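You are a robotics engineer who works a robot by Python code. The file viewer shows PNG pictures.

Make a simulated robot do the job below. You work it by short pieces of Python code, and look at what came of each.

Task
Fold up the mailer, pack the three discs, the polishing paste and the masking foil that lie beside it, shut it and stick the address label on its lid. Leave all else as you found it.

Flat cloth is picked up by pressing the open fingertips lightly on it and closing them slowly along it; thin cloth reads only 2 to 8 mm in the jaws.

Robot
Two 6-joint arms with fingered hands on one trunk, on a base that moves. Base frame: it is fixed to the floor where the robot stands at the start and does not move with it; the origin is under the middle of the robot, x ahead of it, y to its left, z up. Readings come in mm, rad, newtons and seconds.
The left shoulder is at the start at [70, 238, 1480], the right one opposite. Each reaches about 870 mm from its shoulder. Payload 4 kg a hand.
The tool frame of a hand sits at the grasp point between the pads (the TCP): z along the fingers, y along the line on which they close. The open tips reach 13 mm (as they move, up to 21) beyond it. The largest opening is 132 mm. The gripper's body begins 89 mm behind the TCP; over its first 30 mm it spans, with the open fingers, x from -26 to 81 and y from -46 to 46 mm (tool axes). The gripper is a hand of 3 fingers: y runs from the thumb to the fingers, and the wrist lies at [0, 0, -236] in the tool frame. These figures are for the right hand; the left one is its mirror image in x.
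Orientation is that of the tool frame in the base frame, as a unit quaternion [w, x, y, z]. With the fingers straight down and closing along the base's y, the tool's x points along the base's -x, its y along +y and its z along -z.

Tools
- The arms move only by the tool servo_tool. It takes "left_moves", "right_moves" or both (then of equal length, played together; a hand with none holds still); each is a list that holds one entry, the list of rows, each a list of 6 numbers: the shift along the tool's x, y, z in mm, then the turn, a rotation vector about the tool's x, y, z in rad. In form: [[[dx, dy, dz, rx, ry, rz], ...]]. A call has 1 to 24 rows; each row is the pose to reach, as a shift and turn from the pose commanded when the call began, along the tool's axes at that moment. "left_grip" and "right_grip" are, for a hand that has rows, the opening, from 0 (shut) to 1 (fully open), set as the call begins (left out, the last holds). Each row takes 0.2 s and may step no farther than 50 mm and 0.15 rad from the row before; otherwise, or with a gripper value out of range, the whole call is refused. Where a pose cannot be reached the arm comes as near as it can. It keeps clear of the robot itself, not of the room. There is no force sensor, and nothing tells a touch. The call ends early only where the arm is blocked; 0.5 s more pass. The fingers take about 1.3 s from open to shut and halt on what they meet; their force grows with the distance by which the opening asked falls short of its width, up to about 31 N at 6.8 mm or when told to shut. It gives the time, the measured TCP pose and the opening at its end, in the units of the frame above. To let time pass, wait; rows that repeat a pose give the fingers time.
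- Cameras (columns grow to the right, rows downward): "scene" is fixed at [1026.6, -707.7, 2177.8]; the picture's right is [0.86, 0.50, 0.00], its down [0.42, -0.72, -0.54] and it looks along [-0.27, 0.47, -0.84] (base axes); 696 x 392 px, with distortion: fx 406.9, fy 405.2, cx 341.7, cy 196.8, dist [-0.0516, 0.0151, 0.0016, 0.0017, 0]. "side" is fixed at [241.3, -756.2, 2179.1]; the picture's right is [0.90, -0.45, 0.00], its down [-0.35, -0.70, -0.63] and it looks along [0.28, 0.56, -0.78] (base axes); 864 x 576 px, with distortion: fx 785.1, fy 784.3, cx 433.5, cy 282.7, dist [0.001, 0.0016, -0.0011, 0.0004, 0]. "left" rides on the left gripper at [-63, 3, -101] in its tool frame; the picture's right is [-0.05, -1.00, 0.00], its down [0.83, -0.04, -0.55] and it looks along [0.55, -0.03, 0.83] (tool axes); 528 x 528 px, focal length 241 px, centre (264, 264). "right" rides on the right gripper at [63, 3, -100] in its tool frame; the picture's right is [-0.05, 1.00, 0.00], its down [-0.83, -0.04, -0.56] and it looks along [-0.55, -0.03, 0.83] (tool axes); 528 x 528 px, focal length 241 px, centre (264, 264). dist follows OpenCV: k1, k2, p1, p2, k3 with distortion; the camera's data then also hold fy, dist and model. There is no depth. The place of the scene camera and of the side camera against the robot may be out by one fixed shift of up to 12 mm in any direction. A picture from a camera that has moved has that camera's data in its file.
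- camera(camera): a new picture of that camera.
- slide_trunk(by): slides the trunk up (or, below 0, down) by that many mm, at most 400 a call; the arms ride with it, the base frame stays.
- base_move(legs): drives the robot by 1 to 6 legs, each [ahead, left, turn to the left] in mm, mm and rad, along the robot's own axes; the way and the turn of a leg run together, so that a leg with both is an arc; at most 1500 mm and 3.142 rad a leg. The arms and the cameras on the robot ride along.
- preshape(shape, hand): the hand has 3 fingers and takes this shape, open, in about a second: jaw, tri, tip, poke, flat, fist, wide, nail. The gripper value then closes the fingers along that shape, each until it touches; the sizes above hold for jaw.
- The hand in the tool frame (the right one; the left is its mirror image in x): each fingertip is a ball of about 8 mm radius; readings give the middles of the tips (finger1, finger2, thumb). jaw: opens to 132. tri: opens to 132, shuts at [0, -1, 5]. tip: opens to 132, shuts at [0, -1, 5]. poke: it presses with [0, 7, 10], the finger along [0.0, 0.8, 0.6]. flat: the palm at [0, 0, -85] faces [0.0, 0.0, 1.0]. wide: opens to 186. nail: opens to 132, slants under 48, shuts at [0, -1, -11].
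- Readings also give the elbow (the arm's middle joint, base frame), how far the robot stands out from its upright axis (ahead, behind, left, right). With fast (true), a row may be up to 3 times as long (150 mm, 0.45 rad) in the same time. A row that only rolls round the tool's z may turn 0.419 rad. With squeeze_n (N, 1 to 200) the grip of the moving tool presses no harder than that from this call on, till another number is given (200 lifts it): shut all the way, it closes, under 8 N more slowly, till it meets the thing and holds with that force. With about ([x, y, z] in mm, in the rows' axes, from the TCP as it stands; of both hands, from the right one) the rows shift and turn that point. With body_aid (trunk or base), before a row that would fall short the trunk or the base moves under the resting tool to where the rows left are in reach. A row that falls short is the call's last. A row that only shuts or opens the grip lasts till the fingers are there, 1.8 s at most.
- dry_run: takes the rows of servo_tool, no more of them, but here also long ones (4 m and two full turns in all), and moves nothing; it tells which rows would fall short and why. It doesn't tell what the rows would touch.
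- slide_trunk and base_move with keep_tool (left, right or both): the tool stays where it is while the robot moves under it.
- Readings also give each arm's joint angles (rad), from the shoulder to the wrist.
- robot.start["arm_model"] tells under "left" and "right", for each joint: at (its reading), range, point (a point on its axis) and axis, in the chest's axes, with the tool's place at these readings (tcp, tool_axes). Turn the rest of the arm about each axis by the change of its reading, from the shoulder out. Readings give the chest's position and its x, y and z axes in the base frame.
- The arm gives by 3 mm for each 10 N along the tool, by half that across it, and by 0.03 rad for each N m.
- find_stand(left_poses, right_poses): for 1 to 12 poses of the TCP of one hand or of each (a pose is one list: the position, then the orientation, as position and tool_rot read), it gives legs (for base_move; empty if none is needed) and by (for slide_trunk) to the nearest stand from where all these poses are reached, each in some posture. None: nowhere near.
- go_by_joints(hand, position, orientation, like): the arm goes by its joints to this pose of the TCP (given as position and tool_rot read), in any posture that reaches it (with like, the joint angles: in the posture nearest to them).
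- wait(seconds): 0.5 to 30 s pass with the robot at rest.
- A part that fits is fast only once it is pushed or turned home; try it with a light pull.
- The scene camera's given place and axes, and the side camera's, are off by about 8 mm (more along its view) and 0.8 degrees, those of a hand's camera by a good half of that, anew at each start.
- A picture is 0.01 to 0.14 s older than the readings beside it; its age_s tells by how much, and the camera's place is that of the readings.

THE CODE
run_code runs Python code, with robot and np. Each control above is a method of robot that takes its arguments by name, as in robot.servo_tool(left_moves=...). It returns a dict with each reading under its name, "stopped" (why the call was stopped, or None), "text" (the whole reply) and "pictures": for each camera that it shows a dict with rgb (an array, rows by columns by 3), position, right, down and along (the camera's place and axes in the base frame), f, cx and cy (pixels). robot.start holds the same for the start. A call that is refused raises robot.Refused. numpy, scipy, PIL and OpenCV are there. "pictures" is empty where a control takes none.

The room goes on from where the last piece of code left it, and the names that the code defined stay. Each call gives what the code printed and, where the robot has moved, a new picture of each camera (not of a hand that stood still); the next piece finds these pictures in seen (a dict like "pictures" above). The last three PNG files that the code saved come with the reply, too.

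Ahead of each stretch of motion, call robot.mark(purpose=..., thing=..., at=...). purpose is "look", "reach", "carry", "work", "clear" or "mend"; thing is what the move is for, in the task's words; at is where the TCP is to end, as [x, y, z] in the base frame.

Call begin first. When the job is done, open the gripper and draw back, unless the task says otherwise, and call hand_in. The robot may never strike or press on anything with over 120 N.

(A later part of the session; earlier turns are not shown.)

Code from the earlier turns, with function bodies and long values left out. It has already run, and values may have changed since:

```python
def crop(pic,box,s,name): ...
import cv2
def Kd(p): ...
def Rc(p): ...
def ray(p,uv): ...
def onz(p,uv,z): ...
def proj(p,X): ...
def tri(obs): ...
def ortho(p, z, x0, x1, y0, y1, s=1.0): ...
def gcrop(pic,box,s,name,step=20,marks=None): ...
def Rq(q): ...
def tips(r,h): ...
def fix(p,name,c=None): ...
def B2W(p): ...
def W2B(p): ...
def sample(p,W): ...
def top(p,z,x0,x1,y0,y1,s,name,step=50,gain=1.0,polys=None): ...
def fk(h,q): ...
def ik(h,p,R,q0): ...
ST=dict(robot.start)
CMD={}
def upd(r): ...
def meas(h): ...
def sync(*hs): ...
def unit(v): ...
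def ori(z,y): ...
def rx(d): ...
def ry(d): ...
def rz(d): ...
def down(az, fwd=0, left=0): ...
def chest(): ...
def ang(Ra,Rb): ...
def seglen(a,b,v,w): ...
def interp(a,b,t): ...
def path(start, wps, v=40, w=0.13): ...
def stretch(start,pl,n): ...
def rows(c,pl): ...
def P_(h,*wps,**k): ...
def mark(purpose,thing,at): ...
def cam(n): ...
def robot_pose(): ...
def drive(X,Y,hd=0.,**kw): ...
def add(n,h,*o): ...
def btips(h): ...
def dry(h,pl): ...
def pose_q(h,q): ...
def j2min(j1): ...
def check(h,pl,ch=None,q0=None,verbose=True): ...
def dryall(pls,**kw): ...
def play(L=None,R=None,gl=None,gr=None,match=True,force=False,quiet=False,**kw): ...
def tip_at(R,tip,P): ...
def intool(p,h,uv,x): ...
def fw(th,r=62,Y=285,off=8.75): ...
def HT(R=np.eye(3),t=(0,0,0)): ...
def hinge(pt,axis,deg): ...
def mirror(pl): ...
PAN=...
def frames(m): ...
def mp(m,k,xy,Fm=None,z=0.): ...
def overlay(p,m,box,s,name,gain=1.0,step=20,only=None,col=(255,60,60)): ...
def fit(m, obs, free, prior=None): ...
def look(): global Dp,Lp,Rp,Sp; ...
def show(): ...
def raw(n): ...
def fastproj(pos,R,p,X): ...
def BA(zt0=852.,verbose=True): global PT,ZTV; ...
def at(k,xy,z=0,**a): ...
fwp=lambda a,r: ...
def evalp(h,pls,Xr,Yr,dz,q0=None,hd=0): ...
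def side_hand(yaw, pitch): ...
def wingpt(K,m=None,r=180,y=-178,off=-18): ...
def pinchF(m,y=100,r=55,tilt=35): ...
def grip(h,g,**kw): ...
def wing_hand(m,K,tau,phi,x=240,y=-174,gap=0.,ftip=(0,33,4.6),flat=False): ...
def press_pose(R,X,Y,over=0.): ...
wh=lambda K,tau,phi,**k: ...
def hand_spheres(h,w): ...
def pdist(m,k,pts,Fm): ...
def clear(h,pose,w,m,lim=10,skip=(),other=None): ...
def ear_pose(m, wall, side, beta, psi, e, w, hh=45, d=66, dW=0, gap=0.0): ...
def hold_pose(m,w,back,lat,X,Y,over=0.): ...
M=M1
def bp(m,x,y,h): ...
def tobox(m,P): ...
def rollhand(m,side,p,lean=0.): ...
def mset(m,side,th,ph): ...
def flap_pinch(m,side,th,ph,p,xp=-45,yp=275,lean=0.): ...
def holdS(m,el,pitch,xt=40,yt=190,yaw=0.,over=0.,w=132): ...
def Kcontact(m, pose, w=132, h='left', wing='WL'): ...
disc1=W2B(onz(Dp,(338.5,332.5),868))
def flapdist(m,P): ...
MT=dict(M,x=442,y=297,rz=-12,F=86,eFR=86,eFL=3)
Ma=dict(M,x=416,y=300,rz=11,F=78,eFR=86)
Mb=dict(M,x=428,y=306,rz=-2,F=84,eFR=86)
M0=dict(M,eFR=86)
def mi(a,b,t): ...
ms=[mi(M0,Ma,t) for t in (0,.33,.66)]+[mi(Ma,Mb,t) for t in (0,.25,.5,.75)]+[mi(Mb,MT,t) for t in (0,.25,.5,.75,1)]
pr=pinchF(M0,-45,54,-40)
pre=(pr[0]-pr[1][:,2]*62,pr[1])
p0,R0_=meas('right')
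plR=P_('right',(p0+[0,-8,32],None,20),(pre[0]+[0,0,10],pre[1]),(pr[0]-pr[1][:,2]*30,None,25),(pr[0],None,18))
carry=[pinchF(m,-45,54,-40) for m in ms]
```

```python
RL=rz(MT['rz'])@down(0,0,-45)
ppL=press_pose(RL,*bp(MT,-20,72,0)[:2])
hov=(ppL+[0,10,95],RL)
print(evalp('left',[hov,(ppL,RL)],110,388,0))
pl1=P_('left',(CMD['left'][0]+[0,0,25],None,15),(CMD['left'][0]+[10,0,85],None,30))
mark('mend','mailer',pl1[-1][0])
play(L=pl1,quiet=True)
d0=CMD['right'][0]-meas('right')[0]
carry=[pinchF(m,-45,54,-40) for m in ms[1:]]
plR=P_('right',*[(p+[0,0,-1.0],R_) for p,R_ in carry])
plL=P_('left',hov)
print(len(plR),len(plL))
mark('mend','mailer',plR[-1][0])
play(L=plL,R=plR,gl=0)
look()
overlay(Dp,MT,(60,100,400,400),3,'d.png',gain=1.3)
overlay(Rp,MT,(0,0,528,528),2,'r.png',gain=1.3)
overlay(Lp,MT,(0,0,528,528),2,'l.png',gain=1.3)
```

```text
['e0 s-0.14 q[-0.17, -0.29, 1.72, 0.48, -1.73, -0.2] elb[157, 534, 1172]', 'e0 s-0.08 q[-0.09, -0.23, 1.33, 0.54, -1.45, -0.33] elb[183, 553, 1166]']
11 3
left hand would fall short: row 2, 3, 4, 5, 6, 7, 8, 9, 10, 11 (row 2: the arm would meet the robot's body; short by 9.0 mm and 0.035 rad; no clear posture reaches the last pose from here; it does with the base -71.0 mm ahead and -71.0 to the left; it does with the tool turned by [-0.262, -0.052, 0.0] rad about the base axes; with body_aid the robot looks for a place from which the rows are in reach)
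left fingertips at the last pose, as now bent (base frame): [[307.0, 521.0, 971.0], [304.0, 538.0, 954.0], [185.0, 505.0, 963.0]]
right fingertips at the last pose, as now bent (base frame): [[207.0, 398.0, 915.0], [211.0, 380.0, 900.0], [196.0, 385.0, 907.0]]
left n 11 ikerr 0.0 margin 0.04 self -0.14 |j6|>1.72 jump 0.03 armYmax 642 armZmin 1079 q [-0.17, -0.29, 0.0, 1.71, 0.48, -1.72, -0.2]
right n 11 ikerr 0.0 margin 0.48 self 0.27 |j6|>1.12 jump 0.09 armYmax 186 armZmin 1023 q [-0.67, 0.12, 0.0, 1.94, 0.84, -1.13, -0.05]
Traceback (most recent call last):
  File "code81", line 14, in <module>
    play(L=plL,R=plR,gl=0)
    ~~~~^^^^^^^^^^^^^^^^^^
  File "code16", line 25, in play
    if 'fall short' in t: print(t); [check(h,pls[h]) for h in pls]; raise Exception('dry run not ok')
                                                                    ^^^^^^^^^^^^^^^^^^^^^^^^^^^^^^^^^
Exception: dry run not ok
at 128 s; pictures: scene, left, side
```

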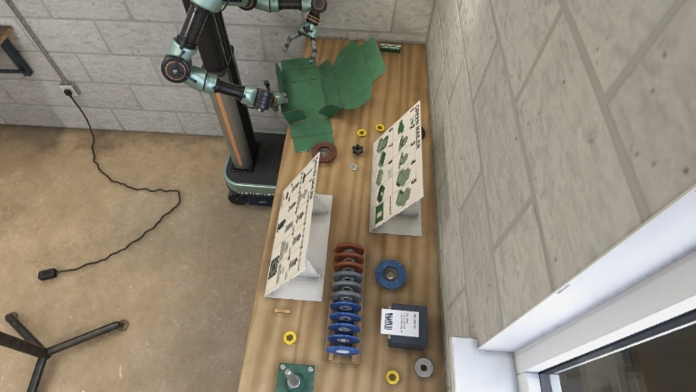

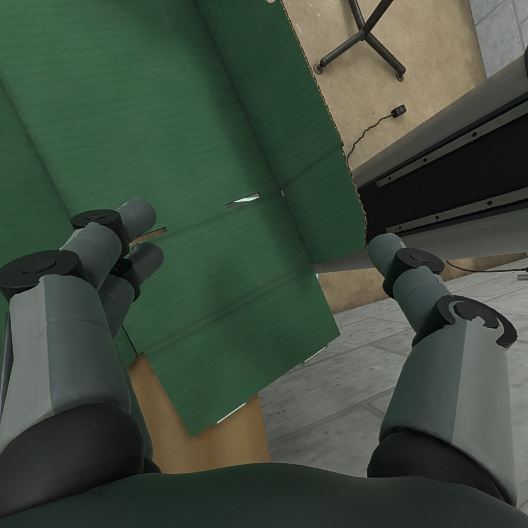

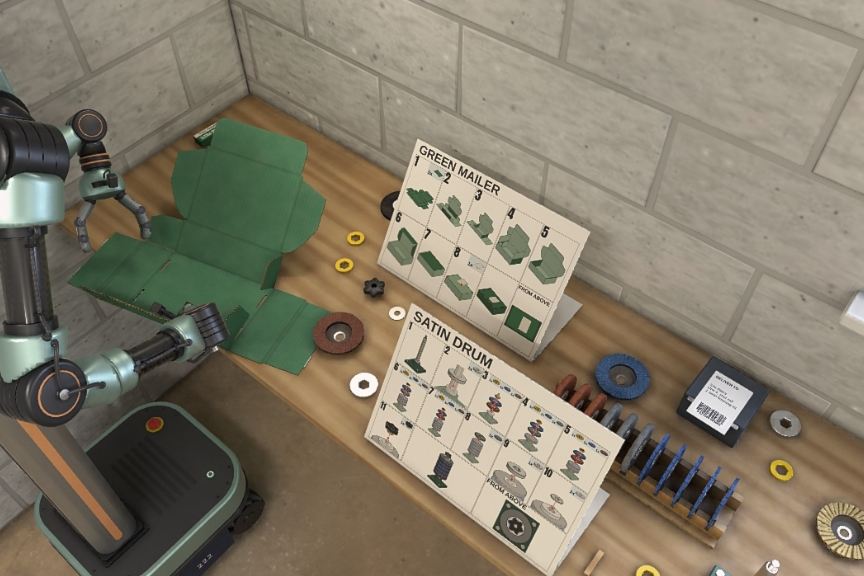

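```python
RL=rz(MT['rz'])@down(0,0,-56)
ppL=press_pose(RL,*bp(MT,-20,78,0)[:2])
hov=(ppL+[0,25,85],RL)
print(evalp('left',[hov,(ppL,RL)],110,388,0))
plL=P_('left',hov)
mark('mend','mailer',plR[-1][0])
play(L=plL,R=plR,gl=0)
look()
overlay(Dp,MT,(60,100,400,400),3,'d.png',gain=1.3)
overlay(Rp,MT,(0,0,528,528),2,'r.png',gain=1.3)
overlay(Lp,MT,(0,0,528,528),2,'l.png',gain=1.3)
```

```text
['e0 s0.05 q[-0.13, -0.1, 1.57, 0.85, -1.67, -0.22] elb[170, 593, 1159]', 'e0 s0.02 q[-0.02, -0.13, 1.16, 0.83, -1.46, -0.43] elb[204, 585, 1161]']
left p [437.9 397.9 956.2] cmd-meas [0.9 0.2 1.8] dang 0.2 w 33.7 q [-0.14, -0.103, 0.0, 1.581, 0.846, -1.67, -0.229]
right p [342.7 269.7 911. ] cmd-meas [-1.1 -0.  -2.2] dang 0.5 w 0.7 q [-0.681, 0.117, 0.0, 1.957, 0.833, -1.133, -0.054]
chest [ 113.5  389.3 1479.6] [0.02, 0.02, -0.1]
at 131 s; pictures: scene, right, left, side, d.png, r.png, l.png
```

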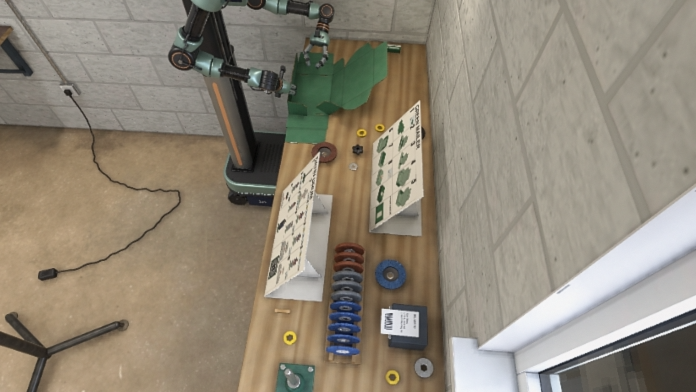

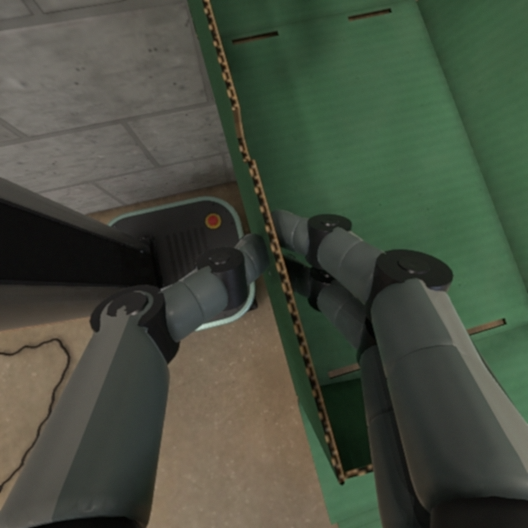

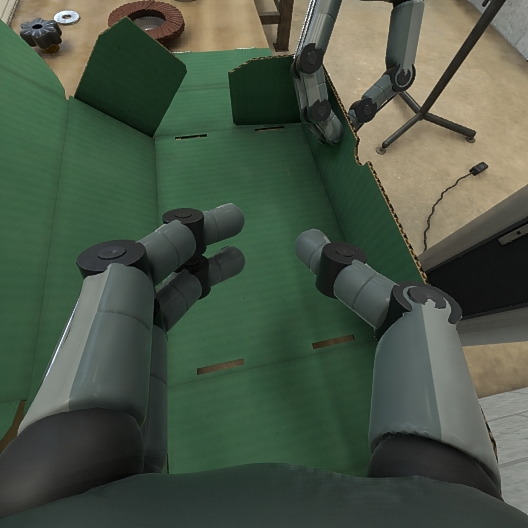

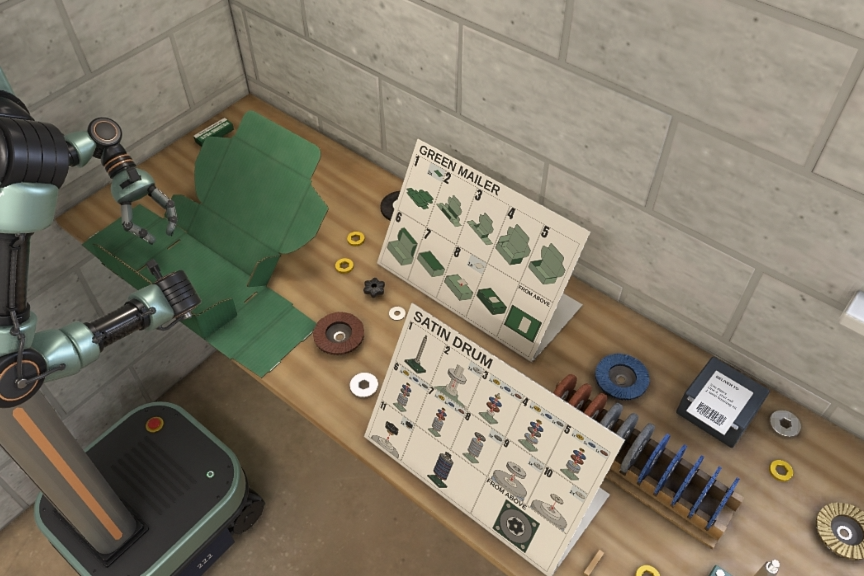

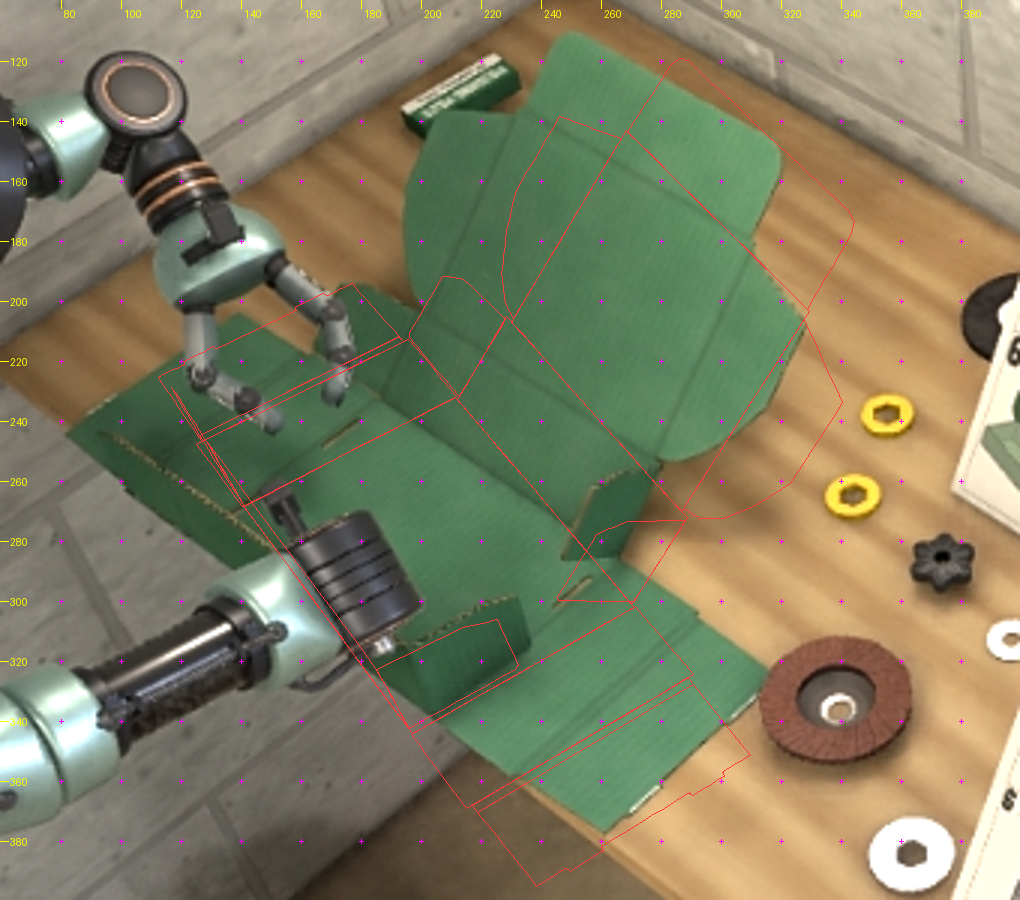

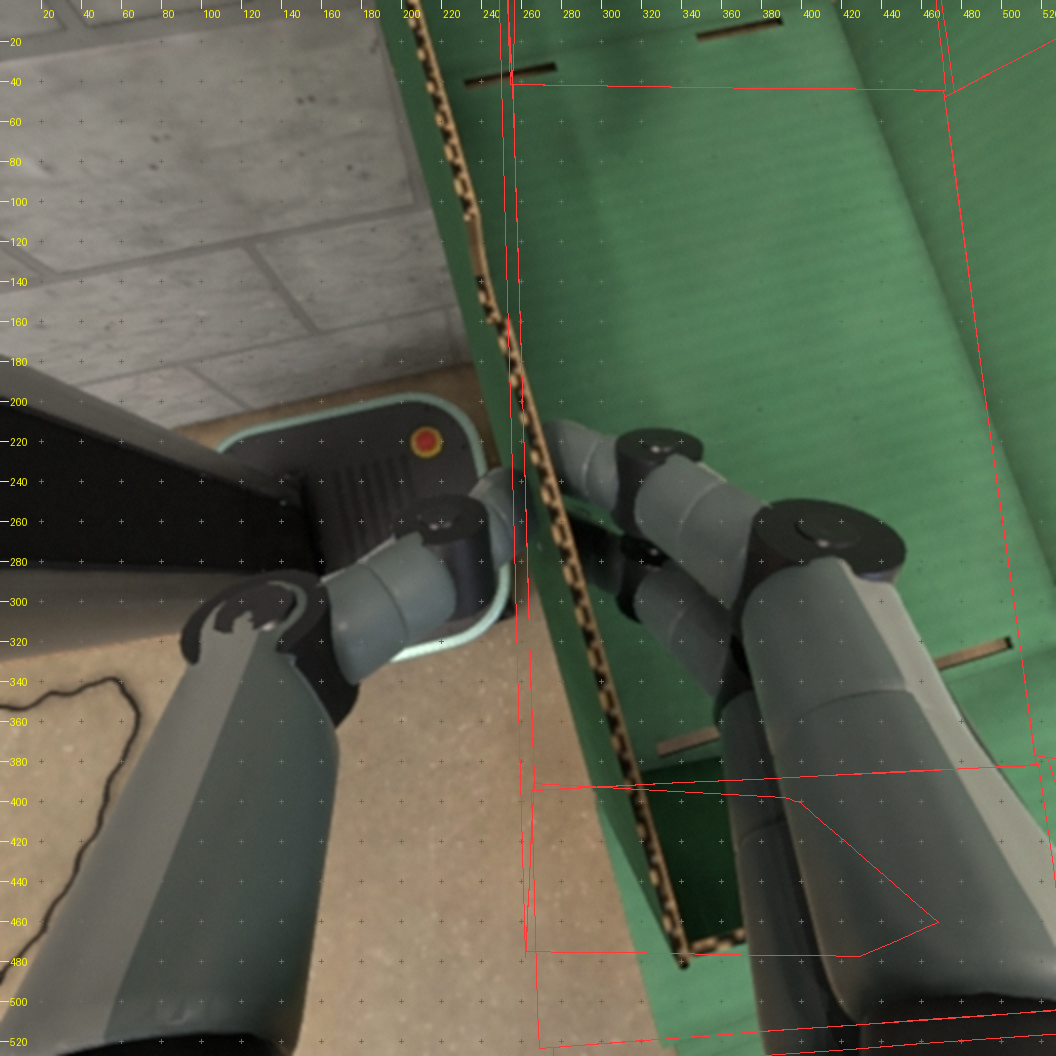

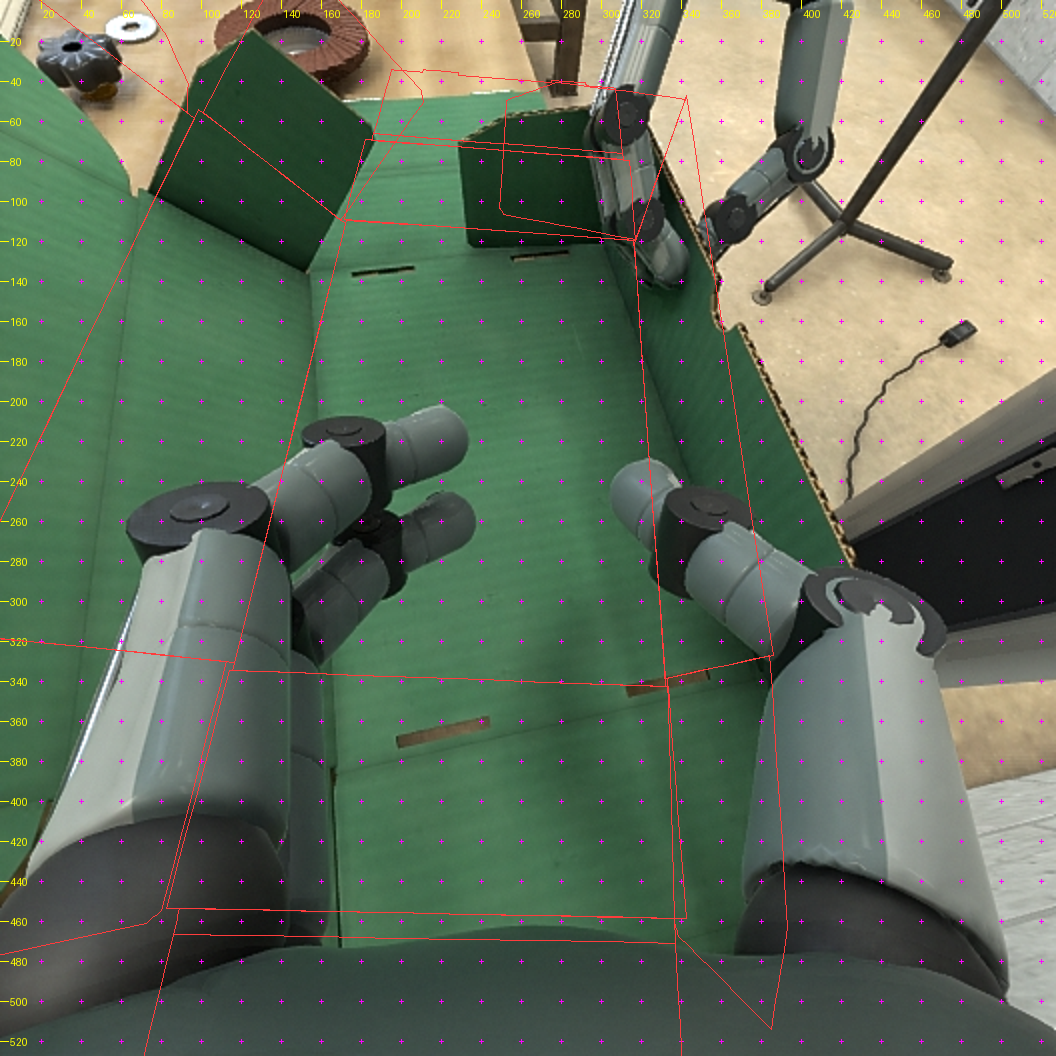

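```python
obs=[(Dp,'IR',(-83,-293.5),(261.2,377.2)),(Dp,'SR',(89.5,-210.5),(292.2,303.5)),(Dp,'IL',(-83,293.5),(82.2,244.5)),(Dp,'IL',(83,293.5),(139.5,203.5)),(Dp,'WL',(312,191),(206.2,136.8)),(Dp,'WR',(312,-191),(328.2,205.5)),(Dp,'eFR',(-149,-214),(232.8,298.5)),
(Lp,'eKR',(161,-191),(127,14.5)),(Lp,'eKR',(149,-214),(187,63)),(Lp,'eKR',(92.5,-214),(153.5,134.5)),(Lp,'eFR',(-149,-214),(228.5,71)),(Lp,'eFR',(-92.5,-214),(233.5,122)),(Lp,'base',(89,132.5),(166,385)),(Rp,'F',(-165.5,-129.3),(342,483))]
M=fit(dict(MT,rz=0),obs,['x','y','rz','F','K','lid','eFR','eKR'])
overlay(Dp,M,(60,100,400,400),3,'d.png',gain=1.3)
overlay(Lp,M,(0,0,528,528),2,'l.png',gain=1.3)
print(ST['left_width'],ST['left_fingertips'])
```

```text
{'x': 432.4, 'y': 313.1, 'rz': 1.6, 'F': 92.2, 'K': 61.1, 'lid': -24.9, 'eFR': 87.5, 'eKR': 117.4} res [  2.5   1.1   1.9   0.9  -0.2   0.    0.5   0.3  -0.8   0.2   0.1   3.7  -0.3  -1.5   1.2  41.4 -26.2   0.2  53.7 -15.1  -2.7  -0.8  -1.4   0.6   0.3  -6.
  -0.3  -1.1]
33.7 [[-12.2, 22.8, 4.5], [12.5, 20.9, 4.5], [0.1, -27.7, 3.8]]
at 131 s; pictures: d.png, l.png
```

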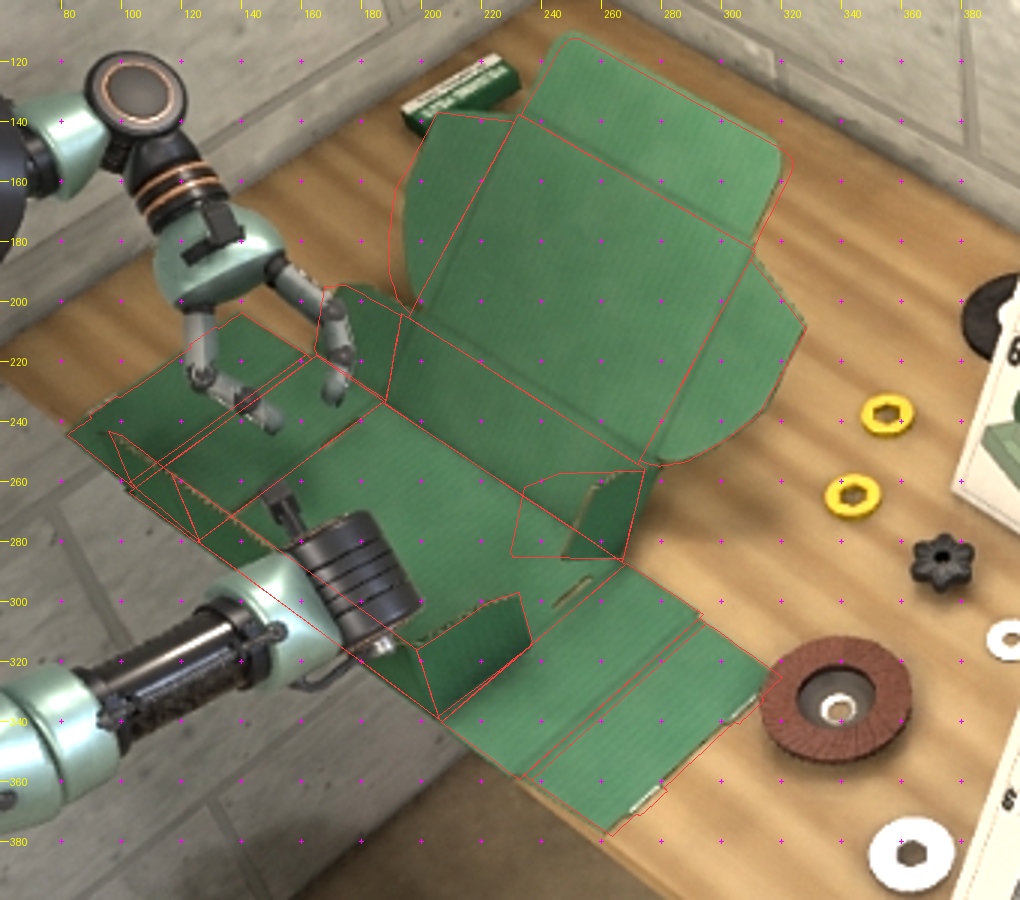

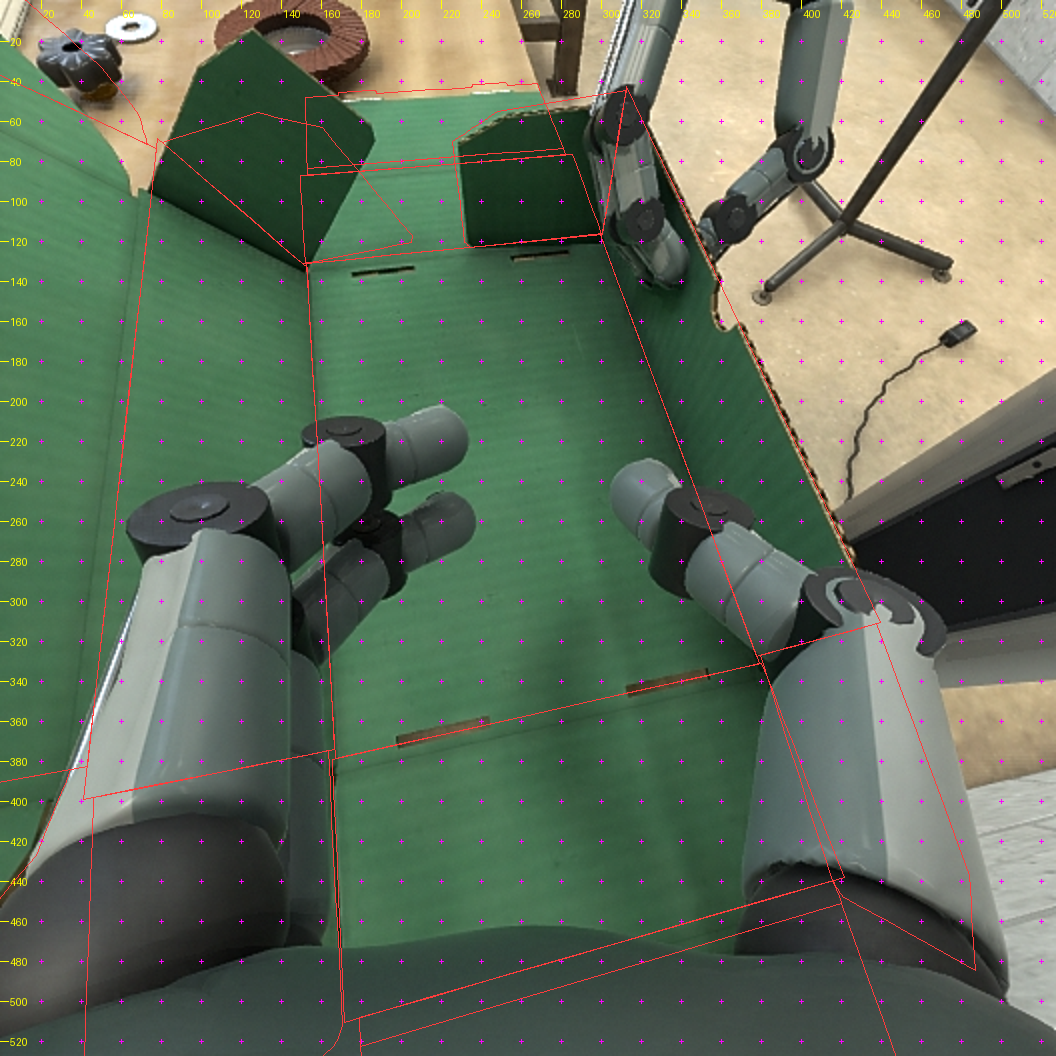

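```python
obs=[o for o in obs if o[1]!='eKR']+[(Lp,'eKR',(149,-214),(127,14.5)),(Lp,'eKR',(92.5,-214),(187,63)),(Lp,'eKR',(91.5,-129.3),(153.5,134.5))]
M=fit(dict(M,K=45,lid=0,eKR=82),obs,['x','y','rz','F','K','lid','eFR','eKR'])
overlay(Dp,M,(60,100,400,400),3,'d.png',gain=1.3)
overlay(Lp,M,(0,0,528,528),2,'l.png',gain=1.3)
print(tobox(M,meas('right')[0]), tobox(M,meas('left')[0]))
print(ST['text'])
```

```text
{'x': 431.3, 'y': 313.5, 'rz': 1.6, 'F': 93.0, 'K': 44.4, 'lid': 0.6, 'eFR': 86.2, 'eKR': 85.9} res [ 1.9  1.3  1.4  1.1 -0.7  0.2  0.1  0.5 -0.4 -1.5  0.6  2.   0.2 -0.7 -2.4 -0.4 -0.5  0.5  1.7 -5.7 -0.6 -2.5 -1.1 -4.7  3.5  1.4 -2.  -2.5]
[-89.8 -41.3  58.1] [  8.9  84.2 103.3]
t: 130.8
left_position: [238.2, 541.6, 956.2]
left_tool_rot: [0.364, 0.557, 0.686, -0.294]
left_width: 33.7
left_shape: jaw
left_fingertips: [[-12.2, 22.8, 4.5], [12.5, 20.9, 4.5], [0.1, -27.7, 3.8]]
left_joint angles: [-0.14, -0.103, 0.0, 1.581, 0.846, -1.67, -0.229]
left_elbow: [-90.3, 613.1, 1159.4]
right_position: [203.4, 385.8, 911.0]
right_tool_rot: [-0.244, 0.579, 0.74, 0.238]
right_width: 0.7
right_shape: jaw
right_fingertips: [[12.3, 8.3, 4.2], [-12.3, 9.7, 5.0], [-0.5, -4.5, 2.7]]
right_joint angles: [-0.681, 0.117, 0.0, 1.957, 0.833, -1.133, -0.054]
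right_elbow: [-40.8, 107.0, 1214.8]
left joints allow a turn about the tool's z of: [2.618, -3.142]
right joints allow a turn about the tool's z of: [2.967, -2.967]
trunk travel left (down, up): [-925.0, 15.0]
robot x, y, heading: [-52.0, 403.0, 0.417]
stands out: [411.0, 269.0, 297.0, 327.0]
chest position: [-54.7, 401.8, 1479.6]
chest axes: [[0.9142, 0.4052, -0.0004], [-0.4052, 0.9142, 0.0003], [0.0005, -0.0001, 1.0]]
at 131 s; pictures: d.png, l.png
```

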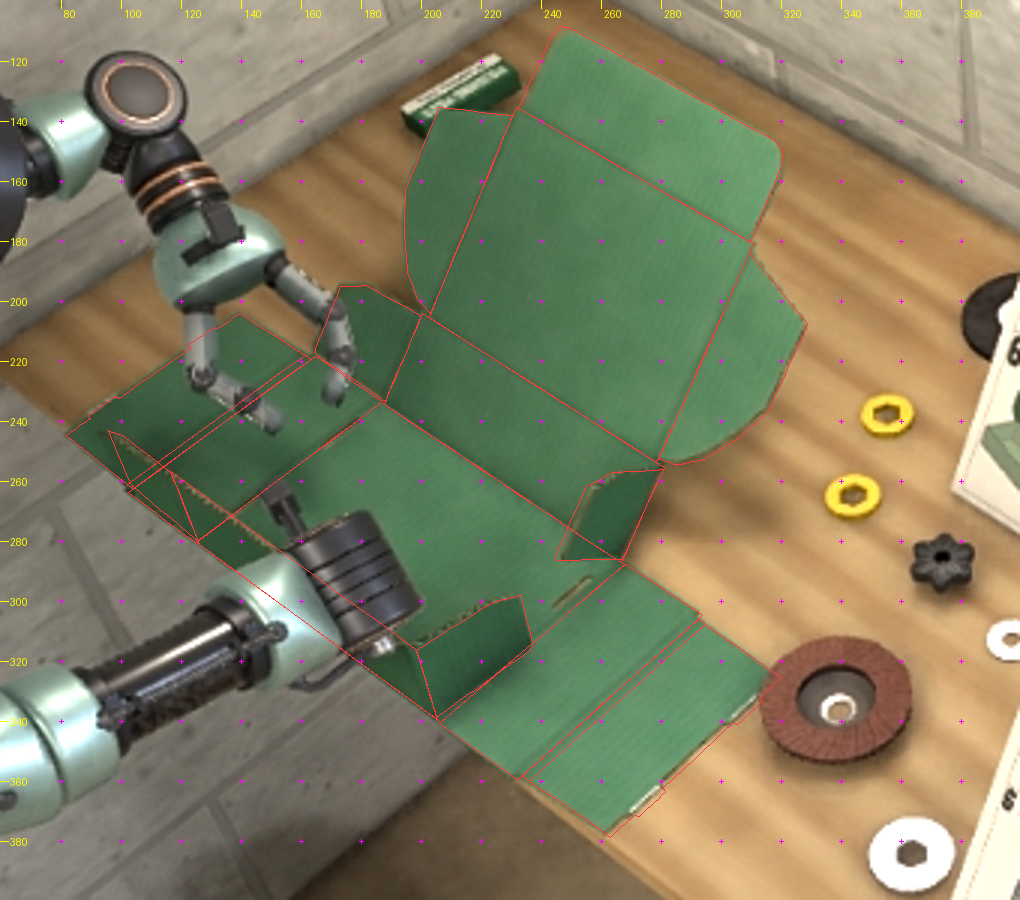

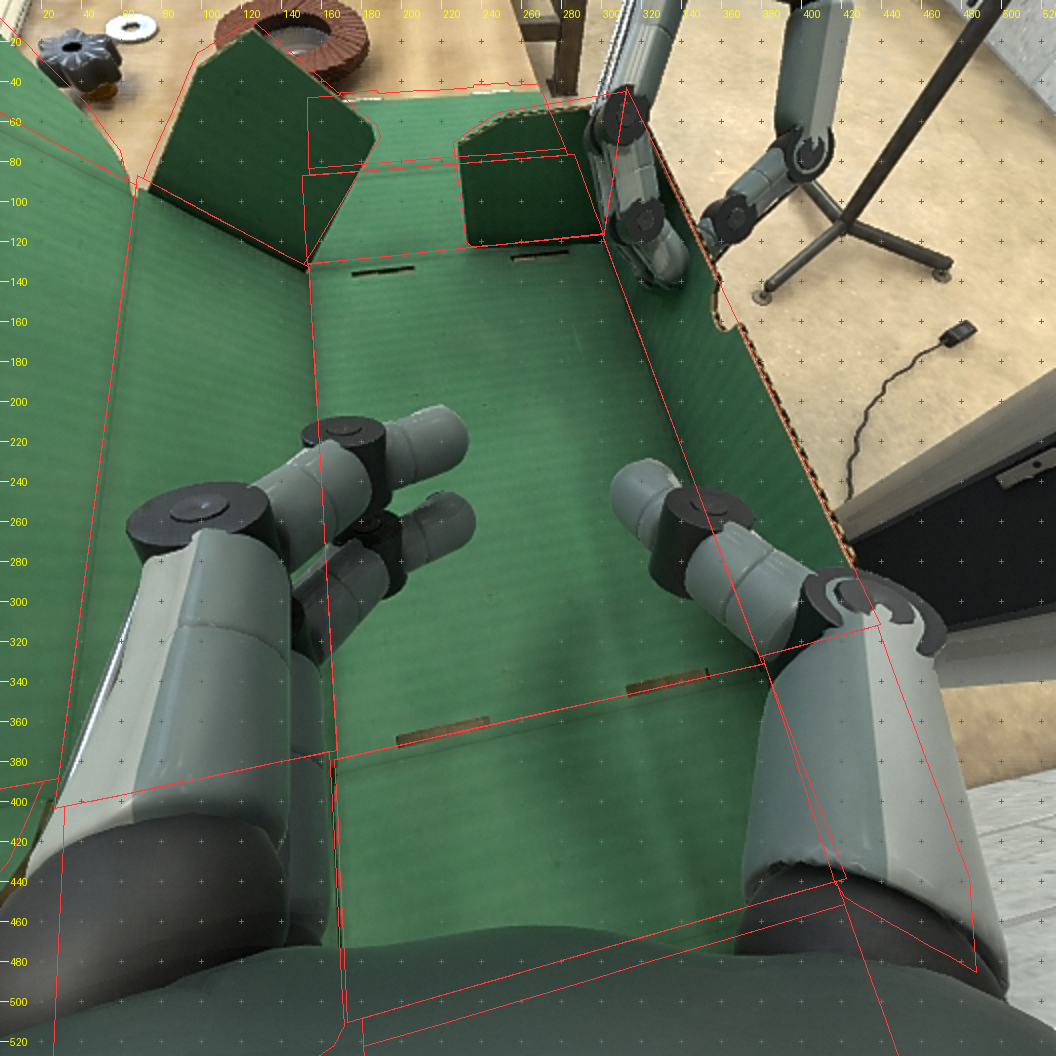

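```python
p,R_=CMD['right']
c=p+R_[:,2]*4
R2=rz(-13.5)@R_
plR=P_('right',(c-R2[:,2]*4+[-1,0,2.0],R2),w=0.06)
MT=dict(M,x=438,y=293,rz=-11)
RL=rz(MT['rz'])@down(0,0,-56)
ppL=press_pose(RL,*bp(MT,-15,82,0)[:2])
plL=P_('left',(ppL+[0,4,28],RL),v=15)
print(len(plR),len(plL)); 
for ps in plL: print(clear('left',ps,34,M,10),clear('left',ps,34,MT,10))
mark('mend','mailer',plR[-1][0])
play(L=plL,R=plR,gl=0,squeeze_n=200)
look()
overlay(Dp,MT,(60,100,400,400),3,'d.png',gain=1.3)
overlay(Lp,MT,(0,0,528,528),2,'l.png',gain=1.3)
```

```text
4 5
[] []
[] []
[] []
[] []
[] []
left p [437.9 377.3 900.5] cmd-meas [ 1.2 -1.3  0.5] dang 0.4 w 0.0 q [-0.093, -0.133, 0.0, 1.335, 0.826, -1.515, -0.361]
right p [339.6 268.8 911.7] cmd-meas [ 0.5  1.1 -0.9] dang 0.4 w 0.3 q [-0.787, 0.058, 0.0, 2.0, 0.784, -0.953, 0.077]
chest [ 115.7  389.4 1479.4] [0.01, 0.03, -0.1]
at 134 s; pictures: scene, right, left, side, d.png, l.png
```

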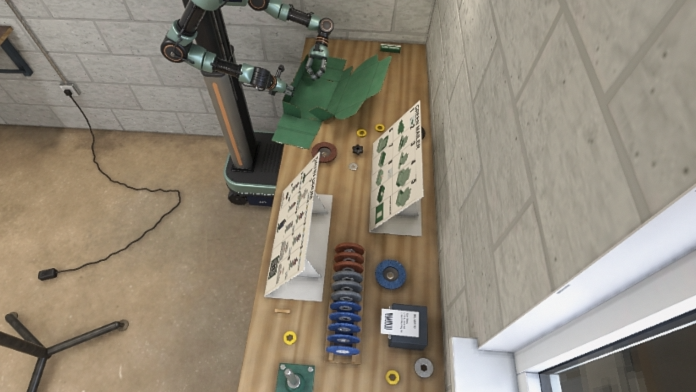

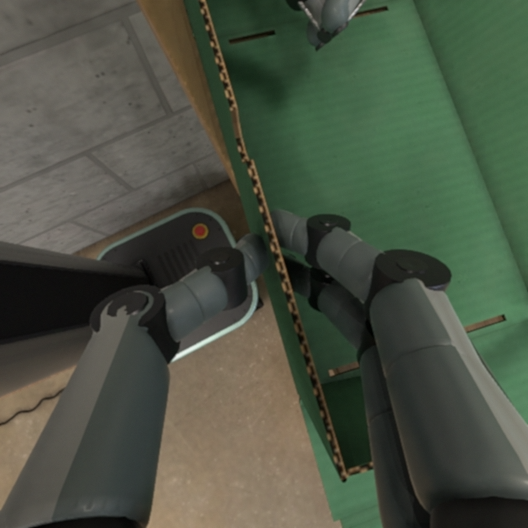

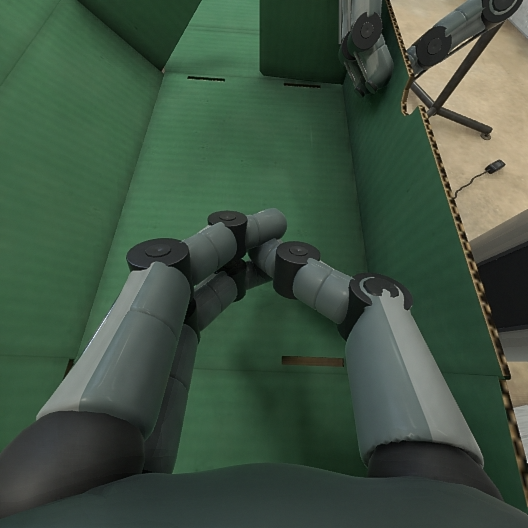

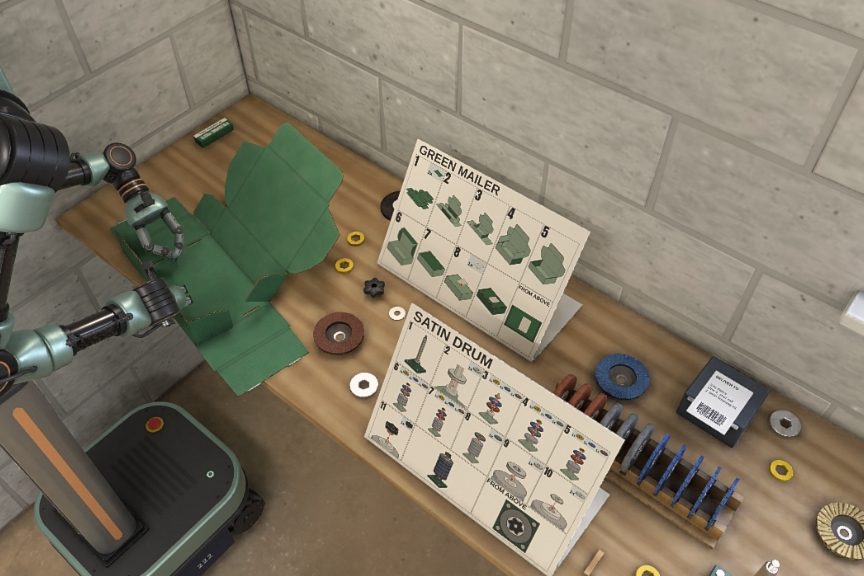

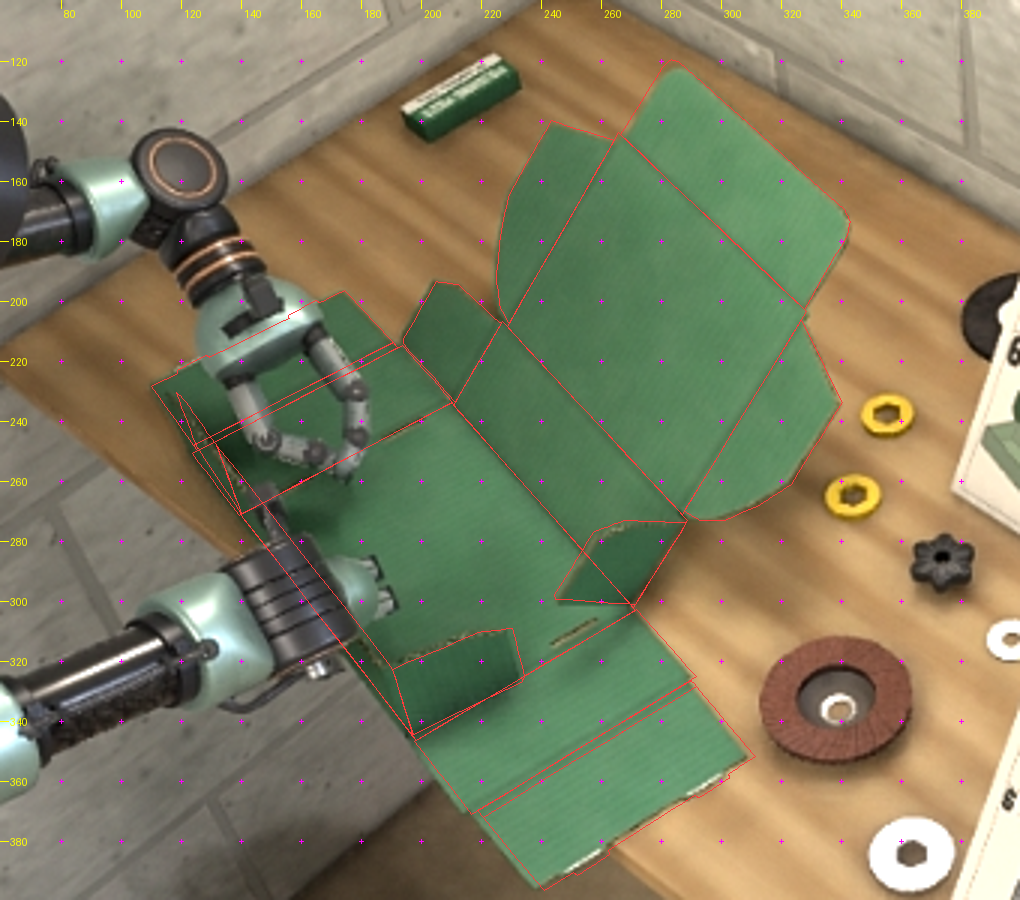

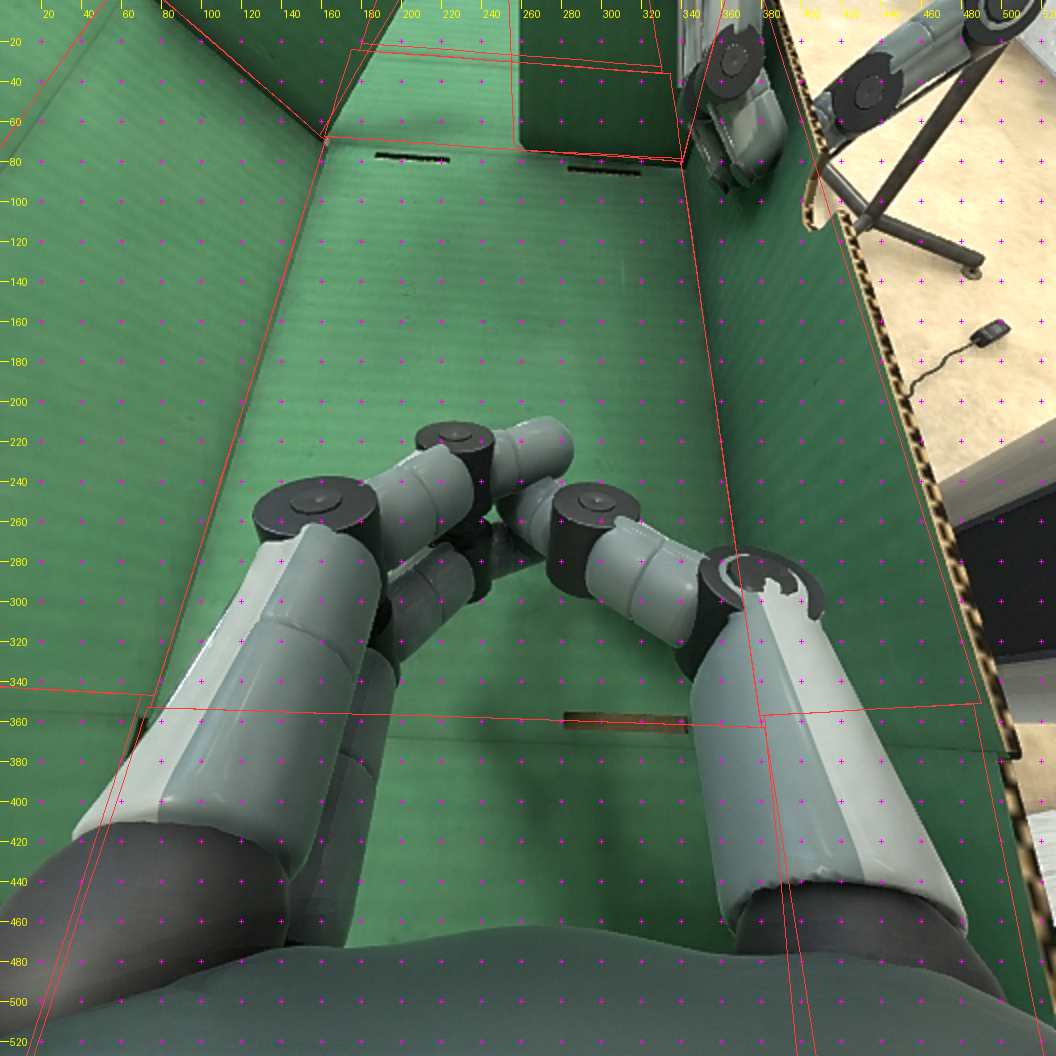

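```python
M=dict(MT)
def dq(seq,h,w,side,**k):
    q=None; out=[]
    for a in seq:
        ps,mm=flap_pinch(M,side,*a,**k); out.append(ps)
        print(a,np.round(tobox(M,ps[0])),clear(h,ps,w,dict(mm,F=73),6,other=('left',(ppL,RL),0)))
    return out
seq=[(0,0,28),(3,15,42),(3,30,54),(3,50,66),(3,70,76),(3,90,85),(3,110,93),(3,125,98),(20,110,96),(40,88,94),(55,70,92),(68,55,90),(50,55,80),(36,58,78)]
pl=dq(seq,'right',2.5,'R',xp=-55)
for s in evalp('right',pl,113,389,0): print(s)
```

```text
(0, 0, 28) [ -55. -279.    2.] ['IR:ftip -1', 'bench:ftip 6']
(3, 15, 42) [ -55. -275.   26.] ['IR:ftip -1']
(3, 30, 54) [ -55. -268.   41.] ['IR:ttip -1']
(3, 50, 66) [ -55. -253.   57.] ['IR:ftip -0']
(3, 70, 76) [ -55. -234.   68.] ['IR:ttip 0']
(3, 90, 85) [ -55. -212.   71.] ['IR:ftip -0']
(3, 110, 93) [ -55. -191.   67.] ['IR:ftip -1']
(3, 125, 98) [ -55. -177.   60.] ['eFR:fmid -1', 'IR:ftip -1']
(20, 110, 96) [ -55. -170.   82.] ['eFR:fmid 3', 'IR:fdist -2']
(40, 88, 94) [ -55. -157.  107.] ['IR:fdist -2']
(55, 70, 92) [ -55. -144.  122.] ['IR:fdist -2']
(68, 55, 90) [ -55. -130.  132.] ['IR:fdist -2']
(50, 55, 80) [ -55. -170.  127.] ['IR:ftip -1']
(36, 58, 78) [ -55. -195.  114.] ['IR:ftip -0']
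e0 s0.75 q[-0.2, 0.6, 0.69, 1.86, -1.51, -2.53] elb[160, -28, 1214]
e0 s0.89 q[-0.54, 0.74, 1.3, 1.84, -1.14, -2.18] elb[87, -63, 1261]
e0 s0.98 q[-0.69, 0.83, 1.62, 1.6, -0.92, -1.84] elb[68, -85, 1294]
e0 s1.00 q[-0.75, 0.85, 1.88, 1.18, -0.91, -1.39] elb[61, -89, 1305]
e0 s0.86 q[-0.71, 0.71, 2.04, 0.79, -1.13, -1.15] elb[48, -57, 1276]
e0 s0.59 q[-0.63, 0.44, 2.11, 0.43, -1.41, -1.17] elb[36, 17, 1228]
e0 s0.28 q[-0.57, 0.13, 2.11, 0.06, -1.55, -1.31] elb[36, 109, 1196]
e0 s0.10 q[-0.55, -0.05, 2.07, -0.18, -1.55, -1.4] elb[43, 168, 1190]
e0 s0.10 q[-0.55, -0.05, 2.15, -0.14, -1.61, -1.41] elb[40, 168, 1191]
e0 s0.06 q[-0.55, -0.09, 2.23, -0.14, -1.69, -1.44] elb[41, 180, 1192]
e0 s0.02 q[-0.55, -0.13, 2.28, -0.15, -1.73, -1.47] elb[43, 193, 1193]
e0 s-0.03 q[-0.55, -0.18, 2.3, -0.16, -1.75, -1.5] elb[45, 210, 1194]
e0 s0.58 q[-0.63, 0.43, 2.29, 0.5, -1.54, -1.1] elb[37, 20, 1225]
e0 s0.78 q[-0.68, 0.63, 2.23, 0.66, -1.35, -1.04] elb[43, -37, 1260]
at 134 s; pictures: none, as the robot has not moved
```

```python
ppL=press_pose(RL,*bp(M,-15,80,0)[:2],over=7)
mark('work','mailer',ppL)
play(L=P_('left',(ppL+[0,0,10],RL,15),(ppL,RL,6)),quiet=True); show()
ps0,_=flap_pinch(M,'R',0,0,28,xp=-55); ps0=(ps0[0]+[0,0,1.5],ps0[1])
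yb=rz(M['rz'])[:,1]; xb=rz(M['rz'])[:,0]
p,R_=CMD['right']
w1=(p-R_[:,2]*6-xb*2,R_); w2=(p-R_[:,2]*55-xb*8+[0,0,8],R_)
w3=(bp(M,-85,-230,120),interp((p,R_),ps0,0.45)[1])
w4=(ps0[0]-yb*55+[0,0,25],interp((p,R_),ps0,0.92)[1]); w5=(ps0[0]-yb*35,ps0[1])
plR=P_('right',(w1[0],w1[1],3),(w2[0],w2[1],25),w3,w4,(w5[0],w5[1],25))
check('right',plR)
Mf=dict(M,F=74)
for i,ps in enumerate(plR): print(i,np.round(tobox(M,ps[0])),clear('right',ps,38,Mf,12))
print(dryall({'right':plR[:24]}))
```

```text
left p [440.3 367.2 871.9] cmd-meas [-1.6  2.9 -5.9] dang 0.9 w 0.0 q [-0.03, -0.134, 0.0, 1.159, 0.845, -1.431, -0.445]
right p [339.2 268.7 911.2] cmd-meas [ 0.9  1.3 -0.4] dang 0.5 w 0.0 q [-0.784, 0.058, 0.0, 1.997, 0.785, -0.951, 0.073]
chest [ 112.7  387.6 1479.9] [0.03, -0.02, -0.1]
right n 21 ikerr 0.0 margin 0.09 self 0.21 |j6|>0.49 jump 0.39 armYmax 204 armZmin 913 q [-0.02, 0.61, 0.0, 0.38, 1.78, -1.62, -2.68]
0 [-93. -43.  59.] ['F:ttip 4']
1 [-94. -44.  61.] ['F:ttip 5']
2 [-95. -45.  63.] ['F:ttip 5']
3 [-100.  -55.   78.] ['F:ttip 7']
4 [-106.  -65.   93.] []
5 [-111.  -75.  108.] []
6 [-107. -101.  110.] []
7 [-103. -127.  112.] []
8 [ -98. -152.  114.] []
9 [ -94. -178.  116.] []
10 [ -89. -204.  118.] []
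11 [ -85. -230.  120.] []
12 [ -81. -245.  107.] []
13 [ -76. -260.   94.] []
14 [ -72. -275.   81.] []
15 [ -68. -289.   68.] []
16 [ -64. -304.   55.] []
17 [ -59. -319.   42.] []
18 [ -55. -334.   29.] []
19 [ -55. -324.   16.] []
20 [ -55. -314.    4.] []
every row is in reach
right fingertips at the last pose, as now bent (base frame): [[283.0, 131.0, 862.0], [306.0, 138.0, 865.0], [297.0, 127.0, 853.0]]
at 135 s; pictures: scene, left, side
```

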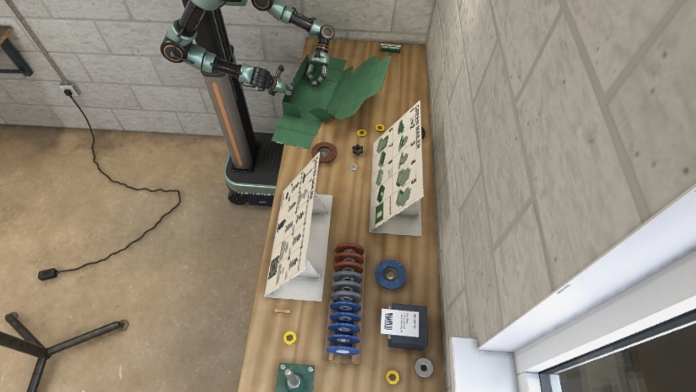

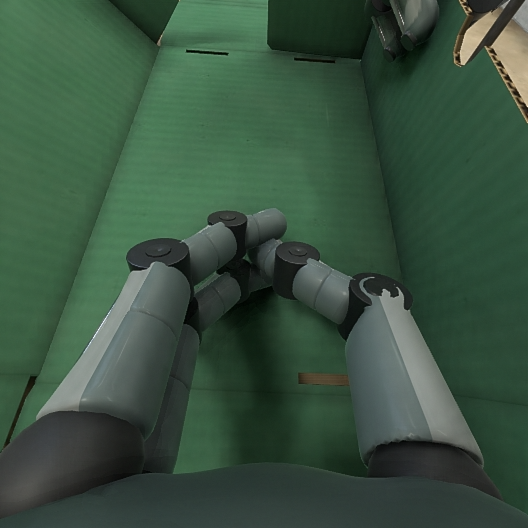

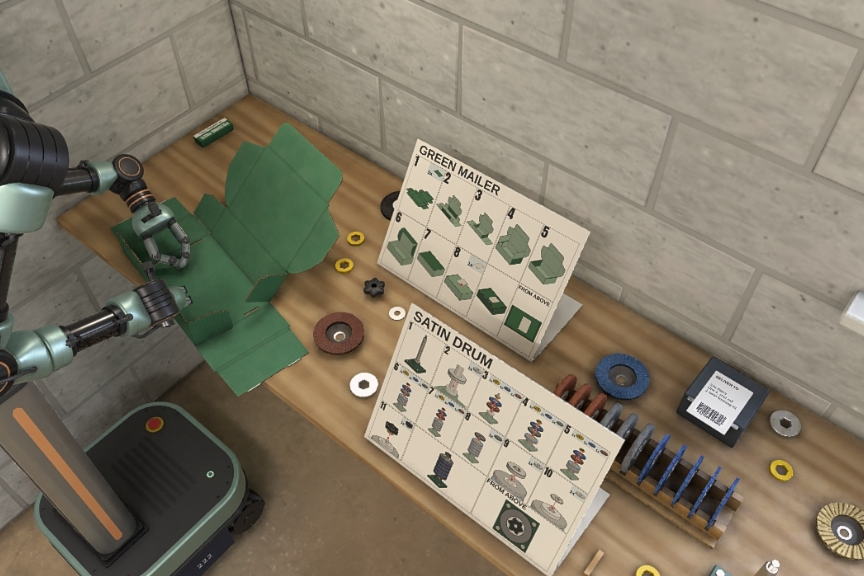

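```python
mark('reach','mailer',ps0[0])
play(R=plR,gr=0.28)
look()
overlay(Dp,dict(M,F=74),(60,100,400,420),3,'d.png',gain=1.3)
overlay(Rp,dict(M,F=74),(0,0,528,528),2,'r.png',gain=1.3)
```

```text
left p [440.1 367.8 870.4] cmd-meas [-1.4  2.3 -4.4] dang 0.7 w 0.0 q [-0.031, -0.134, 0.0, 1.162, 0.845, -1.433, -0.442]
right p [321.9  -3.5 858.2] cmd-meas [ 2.2 -1.2 -1.7] dang 0.1 w 37.9 q [-0.124, 0.63, 0.0, 0.522, 1.84, -1.587, -2.62]
chest [ 115.3  386.8 1479.6] [0.08, 0.03, -0.1]
at 140 s; pictures: scene, right, side, d.png, r.png
```

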